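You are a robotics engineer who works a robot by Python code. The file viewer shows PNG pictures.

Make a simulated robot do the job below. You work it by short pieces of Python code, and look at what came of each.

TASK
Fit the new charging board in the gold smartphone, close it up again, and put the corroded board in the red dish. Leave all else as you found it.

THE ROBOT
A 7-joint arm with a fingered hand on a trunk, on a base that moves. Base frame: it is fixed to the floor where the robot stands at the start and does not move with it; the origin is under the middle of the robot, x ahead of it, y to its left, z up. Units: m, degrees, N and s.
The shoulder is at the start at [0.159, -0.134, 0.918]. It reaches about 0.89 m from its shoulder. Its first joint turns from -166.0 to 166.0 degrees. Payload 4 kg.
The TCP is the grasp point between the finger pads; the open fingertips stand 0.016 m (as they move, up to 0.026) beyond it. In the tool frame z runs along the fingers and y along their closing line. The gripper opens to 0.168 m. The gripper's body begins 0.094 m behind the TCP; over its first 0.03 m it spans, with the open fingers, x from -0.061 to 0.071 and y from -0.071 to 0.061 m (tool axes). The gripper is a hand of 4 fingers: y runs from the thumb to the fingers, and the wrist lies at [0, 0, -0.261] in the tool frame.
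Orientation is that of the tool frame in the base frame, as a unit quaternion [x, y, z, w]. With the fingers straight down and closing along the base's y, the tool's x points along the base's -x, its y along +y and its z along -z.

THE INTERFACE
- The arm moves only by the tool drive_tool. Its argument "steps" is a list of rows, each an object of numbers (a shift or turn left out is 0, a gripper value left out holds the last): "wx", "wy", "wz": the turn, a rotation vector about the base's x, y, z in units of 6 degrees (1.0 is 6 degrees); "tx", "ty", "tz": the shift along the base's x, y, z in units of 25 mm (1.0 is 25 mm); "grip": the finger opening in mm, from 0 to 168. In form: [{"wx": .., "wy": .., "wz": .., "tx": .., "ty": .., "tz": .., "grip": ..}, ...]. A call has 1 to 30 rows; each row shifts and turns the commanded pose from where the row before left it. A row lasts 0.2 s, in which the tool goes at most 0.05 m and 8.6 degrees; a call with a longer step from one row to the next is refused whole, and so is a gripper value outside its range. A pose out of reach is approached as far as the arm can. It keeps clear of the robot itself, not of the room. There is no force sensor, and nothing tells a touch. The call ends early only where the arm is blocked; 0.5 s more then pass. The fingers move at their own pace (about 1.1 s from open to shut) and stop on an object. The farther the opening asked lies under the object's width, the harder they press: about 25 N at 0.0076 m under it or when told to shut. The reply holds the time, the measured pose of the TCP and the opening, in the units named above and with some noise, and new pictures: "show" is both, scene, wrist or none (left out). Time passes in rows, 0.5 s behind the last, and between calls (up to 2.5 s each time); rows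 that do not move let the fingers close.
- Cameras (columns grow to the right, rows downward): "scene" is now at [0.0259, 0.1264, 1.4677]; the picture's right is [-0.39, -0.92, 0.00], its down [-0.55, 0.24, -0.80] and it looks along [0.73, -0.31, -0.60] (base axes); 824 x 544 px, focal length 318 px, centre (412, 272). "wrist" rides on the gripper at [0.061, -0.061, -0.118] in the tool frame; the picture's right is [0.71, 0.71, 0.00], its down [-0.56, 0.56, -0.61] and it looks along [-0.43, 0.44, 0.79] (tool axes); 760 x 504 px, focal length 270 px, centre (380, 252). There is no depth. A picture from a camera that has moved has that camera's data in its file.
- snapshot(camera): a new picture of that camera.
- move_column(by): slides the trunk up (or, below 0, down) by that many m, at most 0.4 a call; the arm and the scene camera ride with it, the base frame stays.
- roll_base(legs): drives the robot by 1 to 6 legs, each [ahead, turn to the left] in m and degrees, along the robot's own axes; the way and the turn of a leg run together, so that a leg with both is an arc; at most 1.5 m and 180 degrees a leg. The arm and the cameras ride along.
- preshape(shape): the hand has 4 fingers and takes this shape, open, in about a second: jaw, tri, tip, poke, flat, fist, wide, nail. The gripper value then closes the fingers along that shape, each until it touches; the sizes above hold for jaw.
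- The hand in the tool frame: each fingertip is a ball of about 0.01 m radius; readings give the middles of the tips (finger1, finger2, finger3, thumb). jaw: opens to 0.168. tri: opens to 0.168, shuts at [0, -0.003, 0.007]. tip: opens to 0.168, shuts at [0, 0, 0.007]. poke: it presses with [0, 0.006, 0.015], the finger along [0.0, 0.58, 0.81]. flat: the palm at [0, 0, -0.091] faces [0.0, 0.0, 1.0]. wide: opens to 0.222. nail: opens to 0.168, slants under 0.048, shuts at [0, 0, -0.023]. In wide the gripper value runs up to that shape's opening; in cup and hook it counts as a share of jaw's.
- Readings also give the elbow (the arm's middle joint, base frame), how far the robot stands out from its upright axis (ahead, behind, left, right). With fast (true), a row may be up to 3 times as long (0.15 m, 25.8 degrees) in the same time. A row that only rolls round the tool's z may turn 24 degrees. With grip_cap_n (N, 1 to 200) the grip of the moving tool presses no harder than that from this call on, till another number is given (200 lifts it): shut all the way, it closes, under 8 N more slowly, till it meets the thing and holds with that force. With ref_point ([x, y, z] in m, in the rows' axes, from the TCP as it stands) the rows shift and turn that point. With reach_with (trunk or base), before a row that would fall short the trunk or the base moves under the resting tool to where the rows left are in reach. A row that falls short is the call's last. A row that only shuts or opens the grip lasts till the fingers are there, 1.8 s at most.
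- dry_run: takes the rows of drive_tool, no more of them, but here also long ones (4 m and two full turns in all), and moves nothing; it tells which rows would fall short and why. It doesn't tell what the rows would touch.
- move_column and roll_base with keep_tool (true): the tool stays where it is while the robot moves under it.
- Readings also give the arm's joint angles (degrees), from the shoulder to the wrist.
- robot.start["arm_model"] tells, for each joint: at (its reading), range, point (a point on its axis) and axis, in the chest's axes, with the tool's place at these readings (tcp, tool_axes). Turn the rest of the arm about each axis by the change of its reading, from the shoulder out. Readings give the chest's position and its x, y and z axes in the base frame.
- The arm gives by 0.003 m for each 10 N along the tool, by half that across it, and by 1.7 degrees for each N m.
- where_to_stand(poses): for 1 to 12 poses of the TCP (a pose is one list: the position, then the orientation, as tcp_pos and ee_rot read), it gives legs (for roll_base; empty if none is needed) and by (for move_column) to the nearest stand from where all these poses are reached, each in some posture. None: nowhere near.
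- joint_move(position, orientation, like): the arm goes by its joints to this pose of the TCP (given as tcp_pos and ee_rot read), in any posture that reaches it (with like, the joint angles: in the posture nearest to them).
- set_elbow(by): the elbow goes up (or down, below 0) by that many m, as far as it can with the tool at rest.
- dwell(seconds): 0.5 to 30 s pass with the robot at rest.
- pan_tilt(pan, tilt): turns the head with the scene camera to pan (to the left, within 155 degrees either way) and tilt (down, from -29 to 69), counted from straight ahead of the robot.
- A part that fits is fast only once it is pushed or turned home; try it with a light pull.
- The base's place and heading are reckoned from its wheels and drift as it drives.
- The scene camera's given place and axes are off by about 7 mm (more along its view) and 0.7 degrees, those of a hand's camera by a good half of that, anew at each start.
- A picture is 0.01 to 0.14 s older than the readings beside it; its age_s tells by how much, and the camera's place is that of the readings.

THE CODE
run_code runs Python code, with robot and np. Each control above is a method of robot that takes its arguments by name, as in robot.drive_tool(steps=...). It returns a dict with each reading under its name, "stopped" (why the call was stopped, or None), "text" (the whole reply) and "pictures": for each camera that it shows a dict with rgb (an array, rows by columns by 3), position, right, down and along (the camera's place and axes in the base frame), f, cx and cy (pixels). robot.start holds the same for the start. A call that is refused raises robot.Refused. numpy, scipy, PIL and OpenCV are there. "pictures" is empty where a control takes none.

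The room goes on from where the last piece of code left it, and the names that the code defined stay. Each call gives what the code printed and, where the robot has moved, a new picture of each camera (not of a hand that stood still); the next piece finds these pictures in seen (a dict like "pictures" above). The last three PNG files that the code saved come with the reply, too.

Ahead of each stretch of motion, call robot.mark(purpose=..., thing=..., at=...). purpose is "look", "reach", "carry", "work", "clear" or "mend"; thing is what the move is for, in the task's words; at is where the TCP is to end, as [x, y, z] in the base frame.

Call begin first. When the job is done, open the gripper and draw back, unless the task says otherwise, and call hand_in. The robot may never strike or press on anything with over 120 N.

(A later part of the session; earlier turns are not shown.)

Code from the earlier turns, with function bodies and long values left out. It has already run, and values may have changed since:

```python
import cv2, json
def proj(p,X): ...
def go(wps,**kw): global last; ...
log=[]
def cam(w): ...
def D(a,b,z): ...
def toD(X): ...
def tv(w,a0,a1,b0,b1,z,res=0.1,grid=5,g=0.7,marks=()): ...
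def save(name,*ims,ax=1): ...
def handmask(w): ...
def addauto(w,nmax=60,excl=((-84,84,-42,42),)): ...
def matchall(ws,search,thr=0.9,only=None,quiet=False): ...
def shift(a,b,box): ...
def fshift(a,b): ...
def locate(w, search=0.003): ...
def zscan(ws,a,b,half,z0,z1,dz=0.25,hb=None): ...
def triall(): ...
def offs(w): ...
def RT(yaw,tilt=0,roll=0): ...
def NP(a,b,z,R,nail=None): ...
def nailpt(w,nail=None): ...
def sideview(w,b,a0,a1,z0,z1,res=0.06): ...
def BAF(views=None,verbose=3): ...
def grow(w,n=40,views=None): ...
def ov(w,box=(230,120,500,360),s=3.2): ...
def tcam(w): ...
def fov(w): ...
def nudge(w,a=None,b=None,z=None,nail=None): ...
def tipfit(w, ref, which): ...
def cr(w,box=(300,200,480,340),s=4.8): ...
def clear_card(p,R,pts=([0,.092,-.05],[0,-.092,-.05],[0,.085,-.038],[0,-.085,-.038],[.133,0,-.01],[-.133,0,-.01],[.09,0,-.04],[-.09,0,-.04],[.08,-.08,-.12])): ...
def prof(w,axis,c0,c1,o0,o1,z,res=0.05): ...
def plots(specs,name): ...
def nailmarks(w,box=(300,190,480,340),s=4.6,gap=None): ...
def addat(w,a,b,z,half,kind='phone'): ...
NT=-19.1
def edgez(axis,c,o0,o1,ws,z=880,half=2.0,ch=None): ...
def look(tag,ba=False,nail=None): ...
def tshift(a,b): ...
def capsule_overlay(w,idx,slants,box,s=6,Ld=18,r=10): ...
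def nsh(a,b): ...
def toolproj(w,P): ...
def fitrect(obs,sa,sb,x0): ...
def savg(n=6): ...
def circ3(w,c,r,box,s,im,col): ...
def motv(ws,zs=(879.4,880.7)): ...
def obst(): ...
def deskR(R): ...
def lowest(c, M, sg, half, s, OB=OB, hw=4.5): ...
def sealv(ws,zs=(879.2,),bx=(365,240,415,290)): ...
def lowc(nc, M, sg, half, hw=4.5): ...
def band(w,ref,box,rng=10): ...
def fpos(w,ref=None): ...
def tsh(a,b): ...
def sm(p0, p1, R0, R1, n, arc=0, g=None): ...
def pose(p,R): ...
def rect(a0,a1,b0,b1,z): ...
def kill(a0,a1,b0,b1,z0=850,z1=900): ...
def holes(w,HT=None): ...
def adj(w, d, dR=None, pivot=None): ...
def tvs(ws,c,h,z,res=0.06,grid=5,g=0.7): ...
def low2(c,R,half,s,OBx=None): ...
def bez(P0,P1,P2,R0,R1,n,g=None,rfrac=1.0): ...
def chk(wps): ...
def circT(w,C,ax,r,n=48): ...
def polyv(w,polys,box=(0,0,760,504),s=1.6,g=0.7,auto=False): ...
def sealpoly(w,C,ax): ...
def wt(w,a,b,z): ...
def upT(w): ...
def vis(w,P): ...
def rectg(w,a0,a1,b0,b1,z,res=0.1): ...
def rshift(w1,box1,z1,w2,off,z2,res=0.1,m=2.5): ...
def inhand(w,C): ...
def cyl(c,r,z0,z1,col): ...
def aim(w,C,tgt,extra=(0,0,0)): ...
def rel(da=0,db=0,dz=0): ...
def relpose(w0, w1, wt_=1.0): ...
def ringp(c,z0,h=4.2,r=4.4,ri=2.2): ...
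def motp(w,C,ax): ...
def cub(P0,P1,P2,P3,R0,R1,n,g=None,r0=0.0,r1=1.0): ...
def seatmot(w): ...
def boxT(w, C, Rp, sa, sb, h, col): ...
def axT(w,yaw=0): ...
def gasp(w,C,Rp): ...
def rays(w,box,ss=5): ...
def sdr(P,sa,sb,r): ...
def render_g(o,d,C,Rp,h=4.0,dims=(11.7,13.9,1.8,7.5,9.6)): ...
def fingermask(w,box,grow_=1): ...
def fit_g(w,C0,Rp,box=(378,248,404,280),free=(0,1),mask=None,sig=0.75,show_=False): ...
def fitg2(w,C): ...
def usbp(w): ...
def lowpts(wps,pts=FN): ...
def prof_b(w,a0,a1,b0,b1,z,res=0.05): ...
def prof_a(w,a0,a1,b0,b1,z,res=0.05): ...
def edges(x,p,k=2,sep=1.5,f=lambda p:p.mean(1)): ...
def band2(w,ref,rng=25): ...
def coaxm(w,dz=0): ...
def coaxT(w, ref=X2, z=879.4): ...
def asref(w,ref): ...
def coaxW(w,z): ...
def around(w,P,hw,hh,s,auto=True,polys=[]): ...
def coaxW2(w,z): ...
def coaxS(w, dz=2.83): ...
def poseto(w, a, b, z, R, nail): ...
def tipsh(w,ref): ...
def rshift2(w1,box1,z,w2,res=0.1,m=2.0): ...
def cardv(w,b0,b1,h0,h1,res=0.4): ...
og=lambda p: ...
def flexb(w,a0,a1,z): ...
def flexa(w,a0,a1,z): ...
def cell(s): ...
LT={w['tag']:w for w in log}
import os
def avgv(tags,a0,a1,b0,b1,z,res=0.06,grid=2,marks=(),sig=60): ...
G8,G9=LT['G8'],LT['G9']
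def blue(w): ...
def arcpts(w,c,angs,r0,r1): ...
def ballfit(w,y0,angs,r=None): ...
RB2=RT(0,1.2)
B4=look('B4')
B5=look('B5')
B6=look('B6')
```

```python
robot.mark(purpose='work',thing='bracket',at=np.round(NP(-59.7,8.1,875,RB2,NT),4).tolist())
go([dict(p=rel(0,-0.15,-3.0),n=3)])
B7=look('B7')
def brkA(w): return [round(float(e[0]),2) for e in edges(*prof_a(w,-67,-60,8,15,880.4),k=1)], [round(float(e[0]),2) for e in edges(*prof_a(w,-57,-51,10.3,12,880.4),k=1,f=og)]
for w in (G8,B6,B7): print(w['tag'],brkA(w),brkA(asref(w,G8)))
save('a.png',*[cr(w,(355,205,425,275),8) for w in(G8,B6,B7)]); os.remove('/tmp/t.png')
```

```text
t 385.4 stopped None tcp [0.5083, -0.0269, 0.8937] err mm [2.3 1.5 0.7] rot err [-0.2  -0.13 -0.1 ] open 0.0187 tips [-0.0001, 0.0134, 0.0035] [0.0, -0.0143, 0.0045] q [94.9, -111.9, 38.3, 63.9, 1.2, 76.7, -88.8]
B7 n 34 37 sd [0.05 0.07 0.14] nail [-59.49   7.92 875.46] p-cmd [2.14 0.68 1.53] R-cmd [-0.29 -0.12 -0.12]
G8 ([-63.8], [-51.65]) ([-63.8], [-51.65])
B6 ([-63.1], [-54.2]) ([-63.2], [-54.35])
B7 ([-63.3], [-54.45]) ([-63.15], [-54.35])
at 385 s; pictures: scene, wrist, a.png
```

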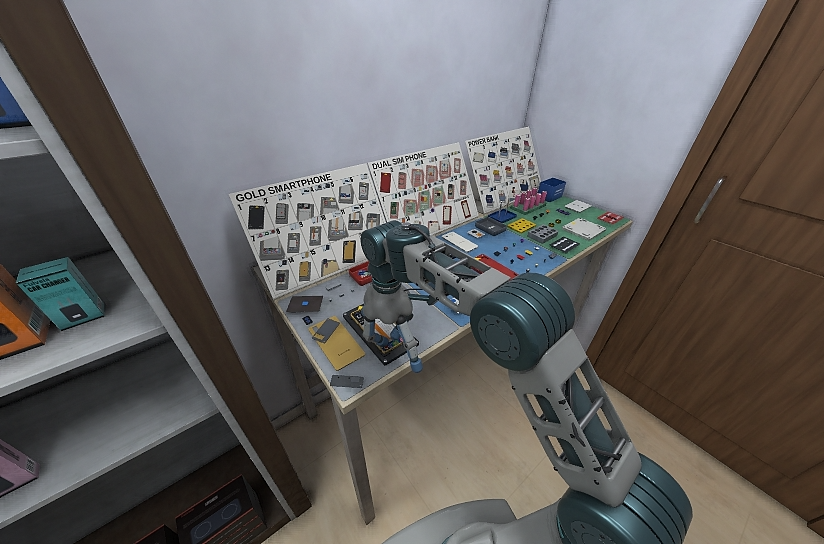

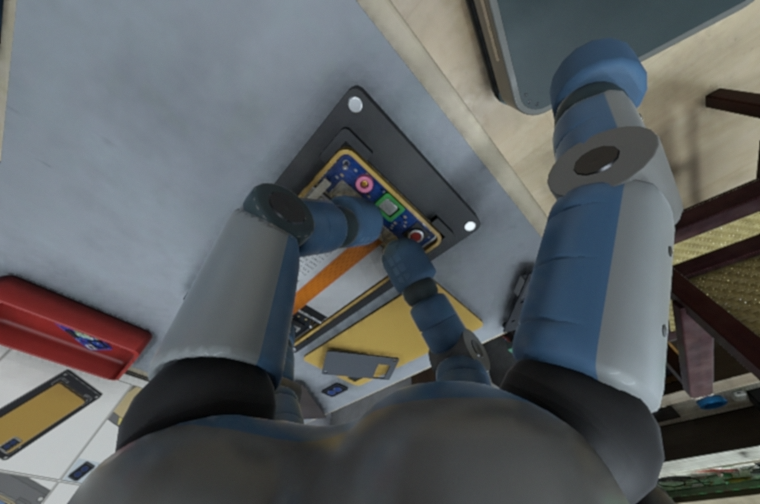

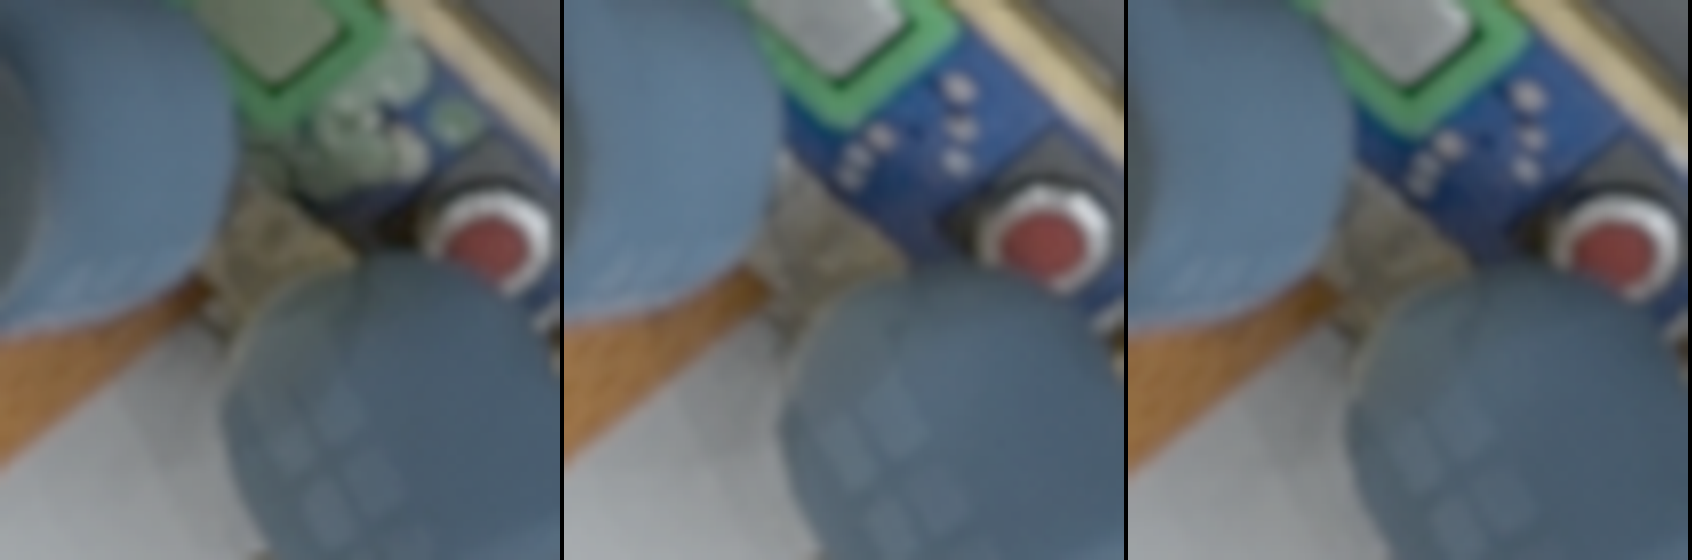

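```python
go([dict(p=rel(-0.2,0,-2.5),n=2)])
B8=look('B8'); print(brkA(B8),brkA(asref(B8,G8)))
up=(B8['p']-B8['cp'])[2]*1e3+2.6
go([dict(p=rel(0,0,up-1.7),n=2),dict(p=rel(0,0,up),n=2)])
B9=look('B9'); print(brkA(B9),brkA(asref(B9,G8)))
```

```text
t 385.9 stopped None tcp [0.5082, -0.027, 0.8935] err mm [2.4 1.5 3. ] rot err [-0.4  -0.38 -0.1 ] open 0.019 tips [-0.0001, 0.0134, 0.0035] [0.0, -0.0143, 0.0045] q [95.1, -112.0, 38.2, 64.1, 1.3, 76.5, -88.9]
B8 n 33 36 sd [0.06 0.08 0.15] nail [-59.49   7.78 875.28] p-cmd [2.31 0.62 3.86] R-cmd [-0.34 -0.25 -0.16]
([-63.4], [-54.6]) ([-63.15], [-53.6])
t 386.8 stopped None tcp [0.5081, -0.0268, 0.8939] err mm [ 2.3  1.7 -3.1] rot err [-0.44 -0.04 -0.22] open 0.019 tips [-0.0001, 0.0134, 0.0035] [0.0, -0.0143, 0.0045] q [94.8, -111.8, 38.0, 64.2, 1.4, 76.7, -88.9]
B9 n 36 39 sd [0.05 0.07 0.14] nail [-59.5    7.88 875.5 ] p-cmd [ 2.32  0.72 -2.38] R-cmd [-0.37 -0.12 -0.14]
([-63.35], [-54.8]) ([-63.2], [-54.2])
at 387 s; pictures: scene, wrist
```

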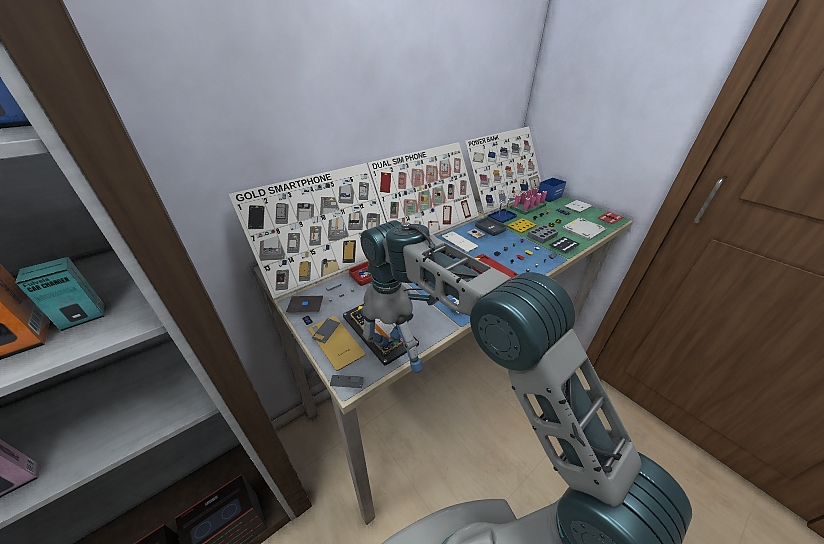

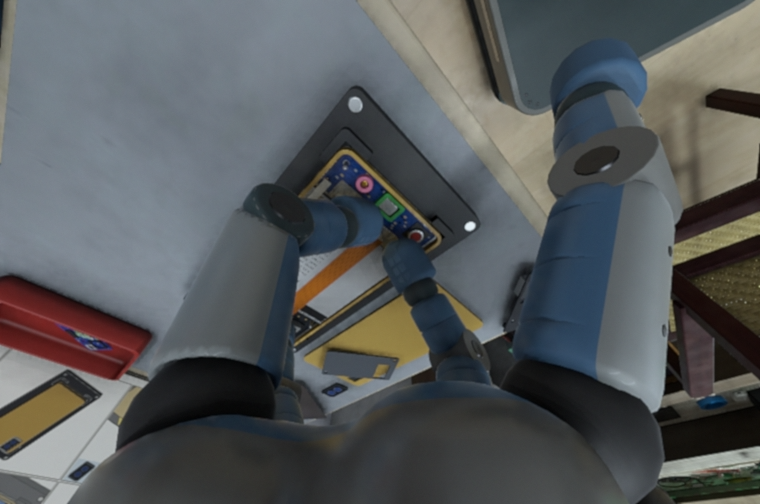

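```python
robot.mark(purpose='clear',thing='bracket',at=np.round(rel(0,0,40),4).tolist())
go([dict(p=rel(0,0,-0.3),g=22,n=1),dict(n=1),dict(p=rel(0,0,2),n=1),dict(p=rel(0,0,10),n=1),dict(p=rel(0,3,40),n=2)])
B10=look('B10')
save('a.png',tv(B10,-82,-48,-40,40,880.4,0.06,5,marks=[(-59.7,19.5),(-59.7,-4.8)]),tv(LT['bay1'],-82,-48,-40,40,880.4,0.06,5,marks=[(-59.7,19.5),(-59.7,-4.8)]),ax=0)
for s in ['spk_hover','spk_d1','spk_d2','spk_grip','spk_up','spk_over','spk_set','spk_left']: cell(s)
```

```text
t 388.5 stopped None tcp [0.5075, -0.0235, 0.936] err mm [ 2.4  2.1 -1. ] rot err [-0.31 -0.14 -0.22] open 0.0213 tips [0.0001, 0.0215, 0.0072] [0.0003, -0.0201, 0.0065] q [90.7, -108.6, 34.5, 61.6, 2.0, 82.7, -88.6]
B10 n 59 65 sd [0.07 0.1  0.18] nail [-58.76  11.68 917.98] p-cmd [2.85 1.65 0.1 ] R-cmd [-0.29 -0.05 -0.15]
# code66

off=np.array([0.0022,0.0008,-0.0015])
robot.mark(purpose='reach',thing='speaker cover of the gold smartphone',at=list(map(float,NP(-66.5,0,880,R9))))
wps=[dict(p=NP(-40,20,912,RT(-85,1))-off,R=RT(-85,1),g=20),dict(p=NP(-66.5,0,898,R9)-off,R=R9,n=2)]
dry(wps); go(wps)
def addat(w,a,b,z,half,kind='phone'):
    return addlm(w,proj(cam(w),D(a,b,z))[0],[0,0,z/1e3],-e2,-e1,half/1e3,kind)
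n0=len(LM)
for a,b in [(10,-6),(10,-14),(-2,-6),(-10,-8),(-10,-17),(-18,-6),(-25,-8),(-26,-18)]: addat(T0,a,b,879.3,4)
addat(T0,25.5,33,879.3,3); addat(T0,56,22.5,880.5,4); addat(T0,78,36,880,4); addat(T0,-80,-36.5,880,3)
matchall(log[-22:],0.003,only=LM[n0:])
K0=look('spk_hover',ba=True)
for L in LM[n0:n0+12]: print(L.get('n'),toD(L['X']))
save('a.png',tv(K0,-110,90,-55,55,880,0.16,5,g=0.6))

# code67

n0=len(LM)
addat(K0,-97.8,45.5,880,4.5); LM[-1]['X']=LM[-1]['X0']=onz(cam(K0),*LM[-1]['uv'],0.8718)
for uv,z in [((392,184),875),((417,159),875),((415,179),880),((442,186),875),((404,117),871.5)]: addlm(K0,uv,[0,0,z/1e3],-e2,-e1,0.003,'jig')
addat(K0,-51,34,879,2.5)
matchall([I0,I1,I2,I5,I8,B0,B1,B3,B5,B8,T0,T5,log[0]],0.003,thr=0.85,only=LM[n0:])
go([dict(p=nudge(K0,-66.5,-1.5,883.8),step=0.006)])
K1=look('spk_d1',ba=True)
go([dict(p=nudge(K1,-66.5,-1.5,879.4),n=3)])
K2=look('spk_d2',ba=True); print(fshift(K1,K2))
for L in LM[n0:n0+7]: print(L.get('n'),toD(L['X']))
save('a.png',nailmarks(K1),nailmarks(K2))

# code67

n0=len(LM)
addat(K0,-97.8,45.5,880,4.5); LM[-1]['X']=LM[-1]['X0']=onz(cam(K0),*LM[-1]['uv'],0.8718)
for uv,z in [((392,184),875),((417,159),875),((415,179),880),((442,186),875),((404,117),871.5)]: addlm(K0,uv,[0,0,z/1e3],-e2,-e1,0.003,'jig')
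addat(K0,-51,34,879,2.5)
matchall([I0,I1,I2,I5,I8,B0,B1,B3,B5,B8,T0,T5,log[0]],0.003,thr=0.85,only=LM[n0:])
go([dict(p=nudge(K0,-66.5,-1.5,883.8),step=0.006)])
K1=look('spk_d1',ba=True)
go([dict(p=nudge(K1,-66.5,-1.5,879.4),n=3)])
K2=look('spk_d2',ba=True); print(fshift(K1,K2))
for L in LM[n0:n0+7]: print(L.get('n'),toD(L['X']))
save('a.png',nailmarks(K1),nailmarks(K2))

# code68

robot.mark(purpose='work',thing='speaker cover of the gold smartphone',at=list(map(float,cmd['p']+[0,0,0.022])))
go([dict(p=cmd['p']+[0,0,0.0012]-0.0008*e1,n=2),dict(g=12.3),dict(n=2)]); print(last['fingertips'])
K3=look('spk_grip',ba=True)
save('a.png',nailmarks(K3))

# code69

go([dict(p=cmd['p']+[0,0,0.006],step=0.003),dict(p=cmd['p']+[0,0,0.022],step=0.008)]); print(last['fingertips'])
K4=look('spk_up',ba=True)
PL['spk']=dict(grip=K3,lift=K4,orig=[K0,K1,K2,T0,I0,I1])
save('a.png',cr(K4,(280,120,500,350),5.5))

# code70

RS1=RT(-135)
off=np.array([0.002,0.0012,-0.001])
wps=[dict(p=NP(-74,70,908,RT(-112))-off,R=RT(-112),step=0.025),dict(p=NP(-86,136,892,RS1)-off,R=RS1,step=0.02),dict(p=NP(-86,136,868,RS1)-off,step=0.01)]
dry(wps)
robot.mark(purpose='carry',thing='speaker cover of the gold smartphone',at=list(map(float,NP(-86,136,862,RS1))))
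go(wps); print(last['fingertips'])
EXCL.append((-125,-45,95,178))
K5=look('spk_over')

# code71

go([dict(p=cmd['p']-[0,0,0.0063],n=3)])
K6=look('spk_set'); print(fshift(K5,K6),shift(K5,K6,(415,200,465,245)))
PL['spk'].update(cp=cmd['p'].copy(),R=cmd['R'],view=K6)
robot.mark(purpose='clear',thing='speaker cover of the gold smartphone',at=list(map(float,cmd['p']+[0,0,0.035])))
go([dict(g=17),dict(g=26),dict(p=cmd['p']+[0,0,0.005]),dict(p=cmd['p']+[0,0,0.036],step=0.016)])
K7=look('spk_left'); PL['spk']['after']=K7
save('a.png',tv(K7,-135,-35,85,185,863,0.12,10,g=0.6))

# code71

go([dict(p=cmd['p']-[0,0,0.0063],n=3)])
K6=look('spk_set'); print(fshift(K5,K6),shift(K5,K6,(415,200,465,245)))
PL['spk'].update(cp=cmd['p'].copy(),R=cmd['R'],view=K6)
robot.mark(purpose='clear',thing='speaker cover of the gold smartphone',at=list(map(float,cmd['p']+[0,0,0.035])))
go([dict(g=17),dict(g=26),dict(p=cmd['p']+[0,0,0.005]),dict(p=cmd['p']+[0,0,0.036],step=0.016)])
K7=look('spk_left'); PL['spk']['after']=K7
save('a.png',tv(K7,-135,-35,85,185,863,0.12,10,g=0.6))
at 389 s; pictures: scene, wrist, a.png
```

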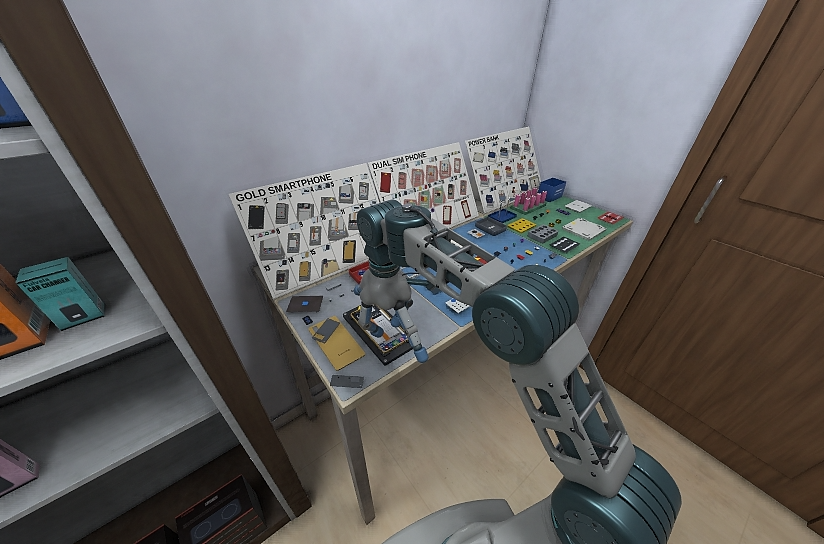

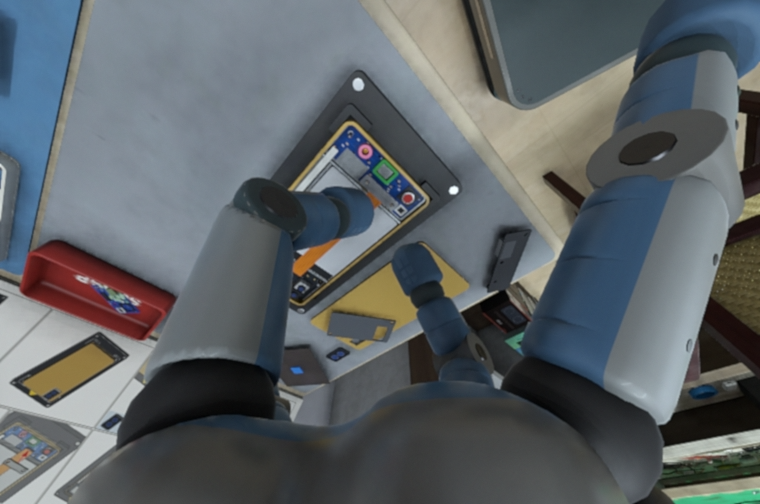

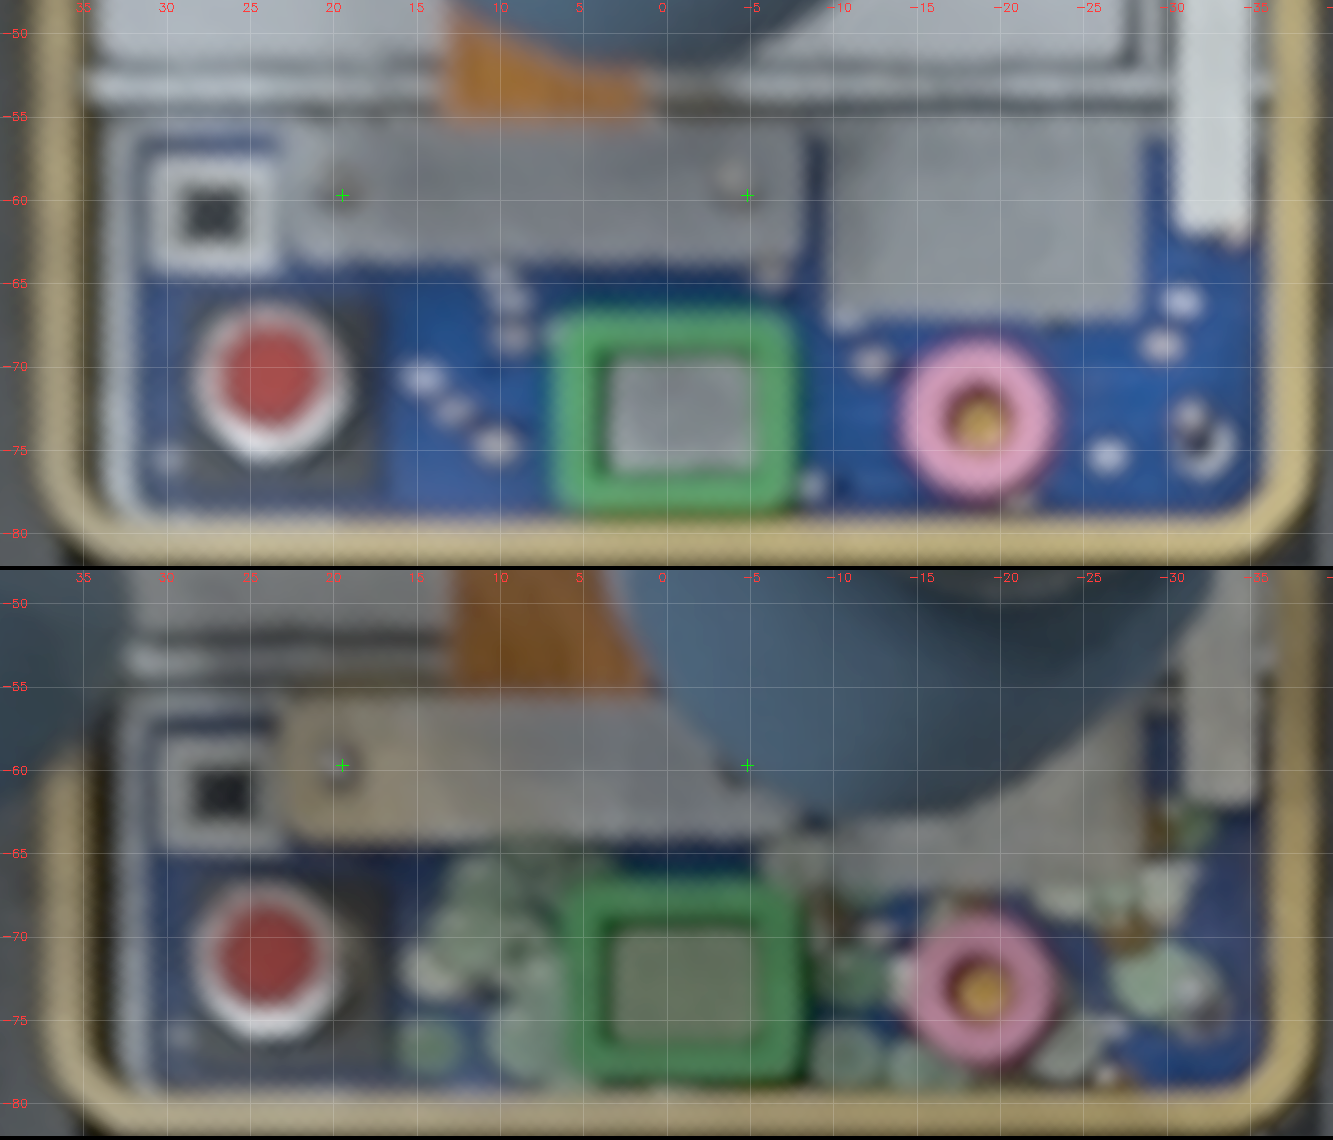

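```python
LT={w['tag']:w for w in log}
K=[LT[t] for t in['spk_hover','spk_d1','spk_d2','spk_grip','spk_up','spk_over','spk_set','spk_left']]
for w in K: print(w['tag'],np.round(nailpt(w),2),np.round(offs(w)*1e3,2),w['opening'],w['tips'].tolist())
save('a.png',tv(K[7],-130,-40,90,180,866,0.12,10,g=0.6),tv(B10,-130,-40,90,180,866,0.12,10,g=0.6))
save('b.png',cr(K[3],(280,120,500,350),3.6),cr(K[6],(280,120,500,350),3.6)); os.remove('/tmp/t.png')
save('c.png',tv(LT['top_left'],-86,-46,-42,42,882.2,0.08,5),tv(K[0],-86,-46,-42,42,882.2,0.08,5),ax=0)
```

```text
spk_hover [-65.95   0.78 897.83] [ 2.61  1.71 -1.67] 0.0201 [[0.1239, 0.0008, -0.0122], [0.0003, 0.0188, -0.0242], [-0.1238, -0.0002, -0.0127], [0.0002, -0.0199, -0.0232]]
spk_d1 [-66.3   -1.32 885.22] [2.35 1.83 0.42] 0.0201 [[0.1239, 0.0008, -0.0122], [0.0003, 0.0188, -0.0242], [-0.1238, -0.0002, -0.0127], [0.0002, -0.0199, -0.0232]]
spk_d2 [-65.45  -1.84 878.6 ] [ 3.15  1.73 -0.4 ] 0.0202 [[0.1239, 0.0008, -0.0122], [0.0003, 0.0188, -0.0242], [-0.1238, -0.0002, -0.0127], [-0.0001, -0.0192, -0.0243]]
spk_grip [-67.23  -2.13 880.54] [2.3  1.18 0.34] 0.0138 [[0.1104, 0.0001, -0.0016], [0.0005, 0.0152, -0.0239], [-0.1099, -0.0001, -0.0018], [-0.0003, -0.0152, -0.0251]]
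spk_up [-66.94  -2.07 899.87] [ 2.55  1.32 -2.32] 0.0127 [[0.1138, 0.0001, -0.0042], [0.0005, 0.0152, -0.0239], [-0.113, -0.0002, -0.0046], [-0.0007, -0.0148, -0.0239]]
spk_over [-85.57 135.5  866.9 ] [ 2.59  0.87 -2.1 ] 0.0128 [[0.1198, -0.0001, -0.0089], [0.0003, 0.016, -0.0246], [-0.1212, -0.0006, -0.0101], [-0.0007, -0.0148, -0.0239]]
spk_set [-84.98 135.29 863.88] [3.23 0.81 1.18] 0.0145 [[0.1112, 0.0, -0.0022], [-0.0003, 0.0143, -0.0256], [-0.1159, 0.0, -0.0061], [-0.0007, -0.0148, -0.0239]]
spk_left [-84.33 137.15 897.01] [ 3.39  2.78 -1.69] 0.0262 [[0.1259, 0.0003, -0.0131], [-0.0003, 0.0229, -0.0232], [-0.1246, 0.0005, -0.0124], [0.0004, -0.0231, -0.0232]]
at 389 s; pictures: a.png, b.png, c.png
```

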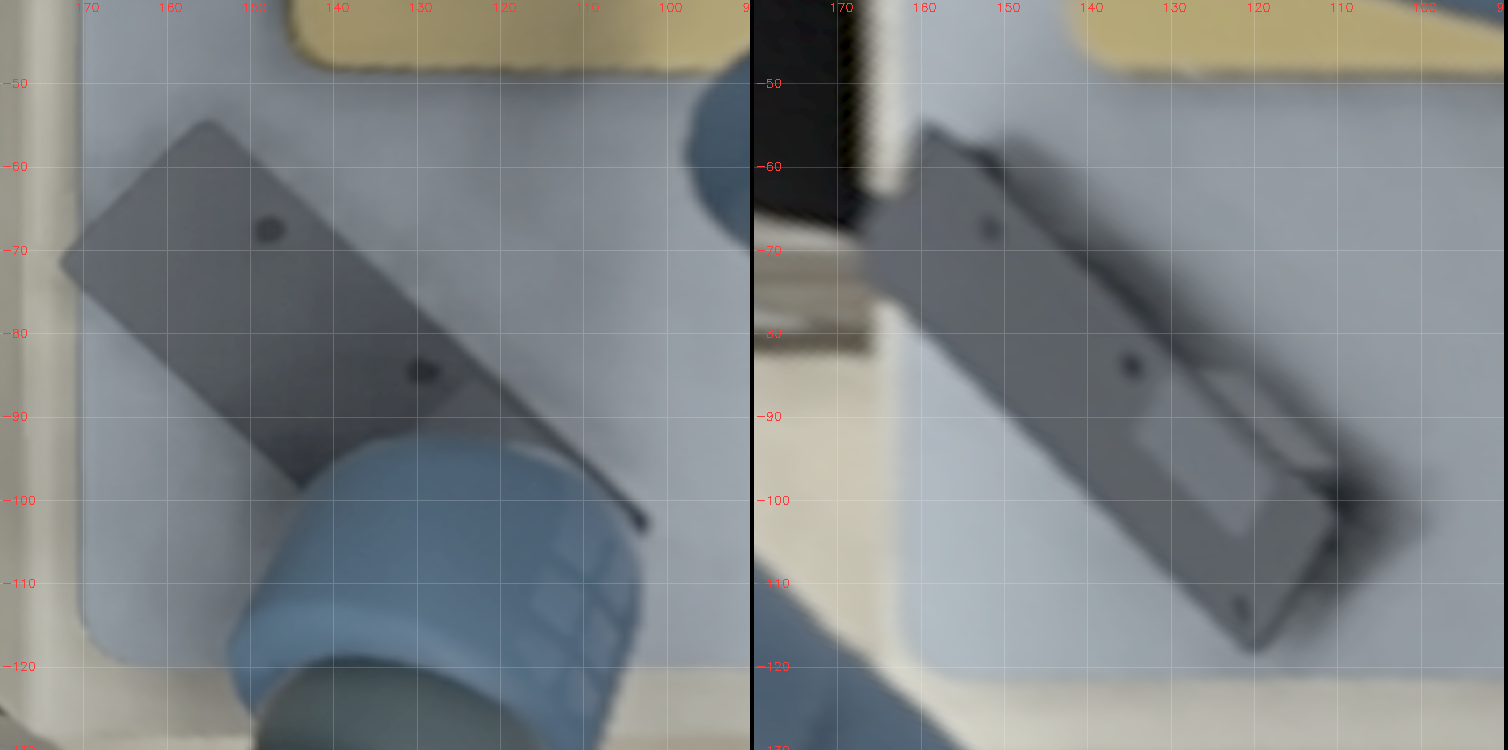

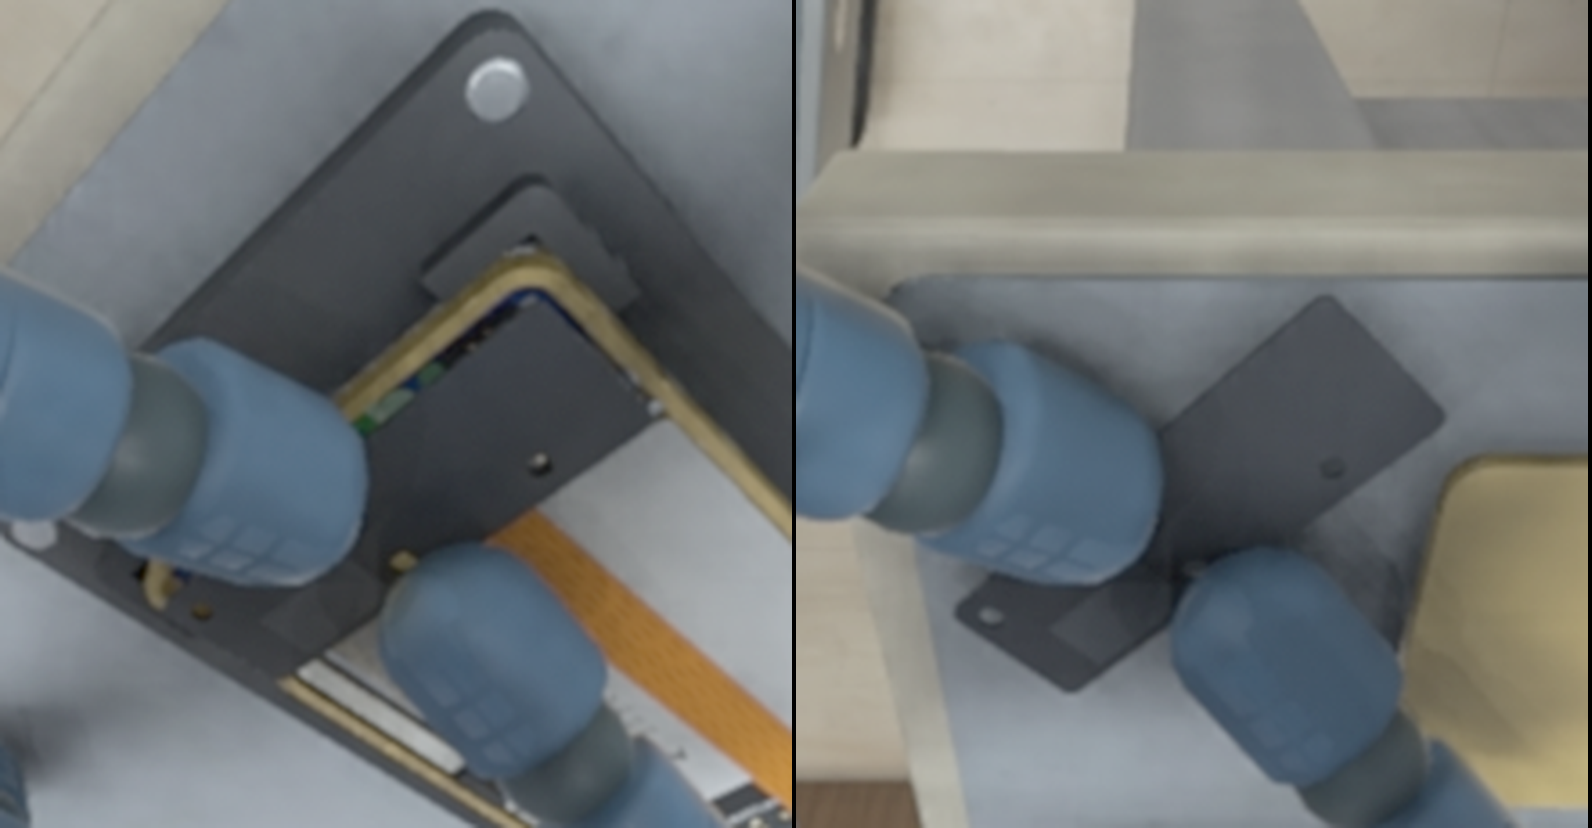

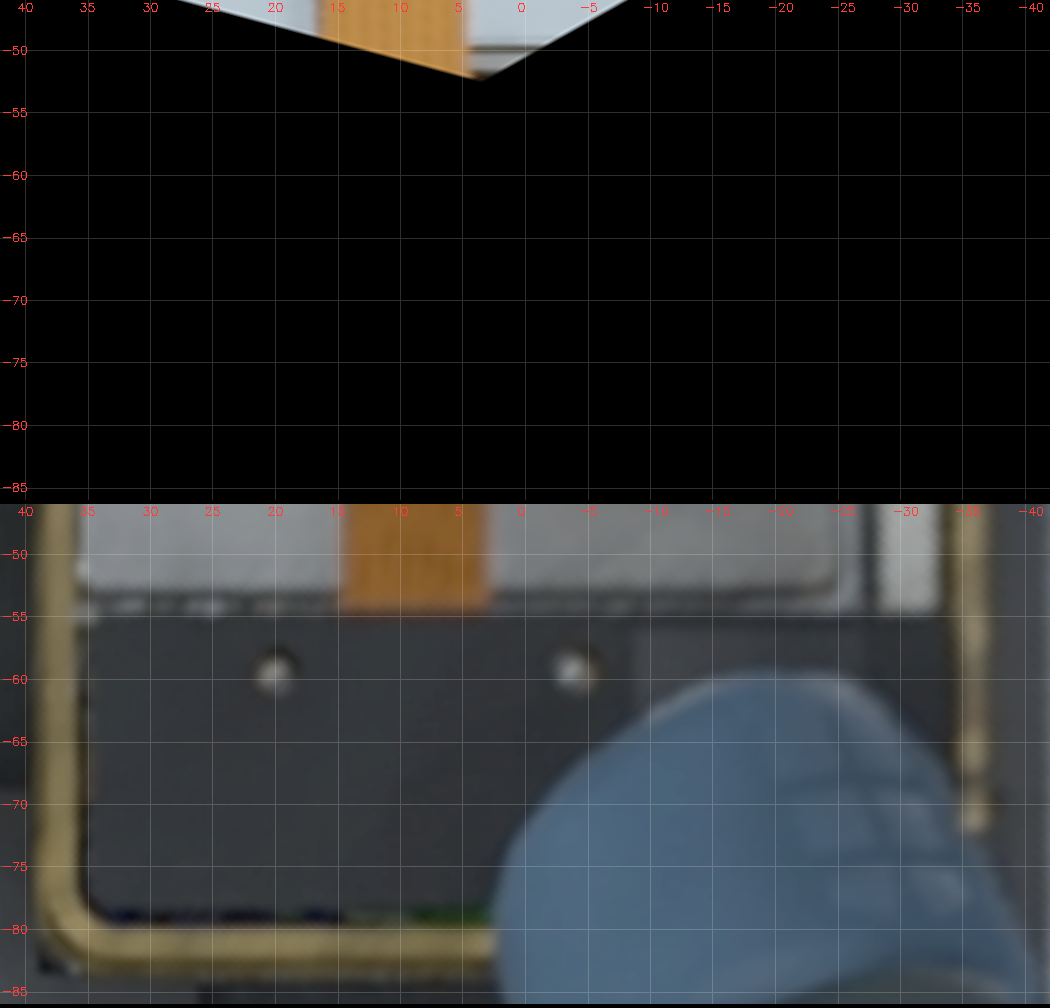

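```python
P=D(-86,137,866)
i7=[i for i,v in enumerate(log) if v is K[7]][0]
c=[]
for w in log[i7:]:
    uv=proj(cam(w),[P])[0]; d=cam(w)['position']-P
    if 25<uv[0]<735 and 25<uv[1]<479:
        u,v=int(uv[0]),int(uv[1]); px=w['rgb'][v-2:v+3,u-2:u+3].reshape(-1,3).mean(0)
        if abs(px[2]-px[0])<16 and px.mean()<110: c.append((w['tag'],u,v,np.round(toD(cam(w)['position'])).astype(int).tolist()))
print(c)
```

```text
[('spk_left', 379, 227, [-86, 221, 1000]), ('bay1', 517, 286, [-118, -54, 1025]), ('brk_d1', 519, 293, [-119, -52, 1016]), ('brk_d2', 521, 297, [-119, -53, 1013]), ('G4', 521, 298, [-119, -53, 1012]), ('G5', 517, 290, [-119, -53, 1020]), ('G6', 523, 298, [-118, -54, 1012]), ('G7', 522, 300, [-119, -53, 1010]), ('G8', 522, 300, [-119, -53, 1010]), ('G9', 516, 289, [-119, -53, 1022]), ('G10', 619, 353, [-89, -153, 996]), ('G11', 621, 355, [-89, -152, 994]), ('Y6', 632, 414, [-145, -168, 948]), ('Y9', 549, 362, [-155, -95, 967]), ('Y10', 550, 362, [-155, -95, 967]), ('Y12', 613, 416, [-140, -167, 949]), ('Y13', 599, 379, [-141, -168, 978]), ('M0', 510, 302, [-147, -48, 962]), ('M1', 511, 312, [-148, -49, 955]), ('M2', 513, 313, [-148, -49, 954]), ('M3', 513, 313, [-148, -50, 954]), ('M4', 511, 306, [-148, -50, 960]), ('M5', 564, 379, [-159, -180, 939]), ('M6', 520, 300, [-145, -49, 980]), ('M7', 517, 320, [-148, -42, 961]), ('M8', 519, 325, [-149, -47, 959]), ('M10', 517, 323, [-149, -43, 959]), ('M11', 517, 324, [-149, -44, 959]), ('M12', 515, 320, [-149, -44, 962]), ('M13', 515, 319, [-149, -43, 962]), ('M14', 516, 322, [-149, -43, 960]), ('M15', 516, 323, [-150, -45, 960]), ('M16', 513, 312, [-149, -42, 967]), ('M17', 508, 300, [-146, -52, 957]), ('M18', 508, 307, [-147, -52, 953]), ('M19', 510, 308, [-146, -52, 952]), ('M20', 511, 310, [-146, -53, 951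]), ('M21', 508, 300, [-146, -52, 958]), ('M22', 556, 369, [-161, -183, 939]), ('M23', 556, 370, [-161, -183, 938]), ('M24', 576, 378, [-158, -160, 978]), ('Z10', 600, 427, [-157, -198, 951]), ('Z11', 585, 386, [-156, -186, 982]), ('O0', 514, 309, [-132, -67, 1017]), ('O1', 519, 318, [-132, -68, 1008]), ('O2', 518, 317, [-132, -69, 1009]), ('O3', 517, 314, [-132, -68, 1013]), ('O4', 509, 299, [-132, -67, 1029]), ('N5', 515, 307, [-132, -69, 1023]), ('N6', 514, 309, [-131, -69, 1017]), ('N12', 518, 316, [-131, -68, 1009]), ('N13', 516, 313, [-131, -69, 1012]), ('N14', 503, 286, [-132, -73, 1046]), ('S0', 476, 414, [-125, -225, 962]), ('S1', 477, 425, [-125, -225, 951]), ('S2', 475, 426, [-127, -224, 950]), ('S3', 475, 413, [-126, -224, 962]), ('Mo0', 565, 381, [-161, -178, 947]), ('Mo1', 565, 387, [-162, -178, 943]), ('Mo2', 566, 389, [-162, -178, 941]), ('Mo3', 559, 373, [-162, -175, 955]), ('Mo4', 512, 313, [-149, -47, 960]), ('Mo5', 513, 317, [-149, -47, 957]), ('Mo6', 513, 317, [-149, -47, 957]), ('Mo7', 512, 313, [-149, -47, 960]), ('Mo8', 513, 316, [-149, -48, 958]), ('Ga0', 529, 304, [-146, -69, 991]), ('Ga1', 611, 408, [-141, -165, 955]), ('Ga2', 614, 415, [-141, -167, 950]), ('Ga3', 615, 418, [-141, -167, 948]), ('Ga4', 614, 418, [-142, -166, 948]), ('Ga5', 608, 399, [-141, -165, 961]), ('B0', 608, 351, [-88, -151, 1000]), ('B1', 612, 357, [-89, -151, 994]), ('B2', 613, 359, [-89, -151, 993]), ('B4', 522, 298, [-122, -52, 1013]), ('B5', 523, 298, [-121, -51, 1011]), ('B10', 505, 262, [-120, -48, 1050])]
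at 389 s; pictures: none, as the robot has not moved
```

```python
def gridcrop(w,box,s,step=5,auto=True):
    im=polyv(w,[],box,s,auto=auto); ov=im.copy()
    for u in range(int(np.ceil(box[0]/step)*step),box[2],step):
        x=int((u-box[0])*s); cv2.line(ov,(x,0),(x,im.shape[0]),(0,255,255),1)
    for v in range(int(np.ceil(box[1]/step)*step),box[3],step):
        y=int((v-box[1])*s); cv2.line(ov,(0,y),(im.shape[1],y),(0,255,255),1)
    im=cv2.addWeighted(im,0.87,ov,0.13,0)
    for u in range(int(np.ceil(box[0]/step/2)*step*2),box[2],step*2): cv2.putText(im,str(u),(int((u-box[0])*s)-12,im.shape[0]-4),0,0.4,(255,40,40),1)
    for v in range(int(np.ceil(box[1]/step/2)*step*2),box[3],step*2): cv2.putText(im,str(v),(1,int((v-box[1])*s)+4),0,0.4,(255,40,40),1)
    return im
save('a.png',gridcrop(K[7],(325,175,440,275),8),gridcrop(B10,(478,220,540,300),10))
save('b.png',gridcrop(K[5],(315,190,470,320),6),gridcrop(K[4],(315,190,470,320),6))
save('c.png',gridcrop(LT['N14'],(475,245,540,325),9),gridcrop(LT['M12'],(485,270,550,365),8),gridcrop(LT['G9'],(488,245,553,330),9))
```

```text
at 389 s; pictures: a.png, b.png, c.png
```

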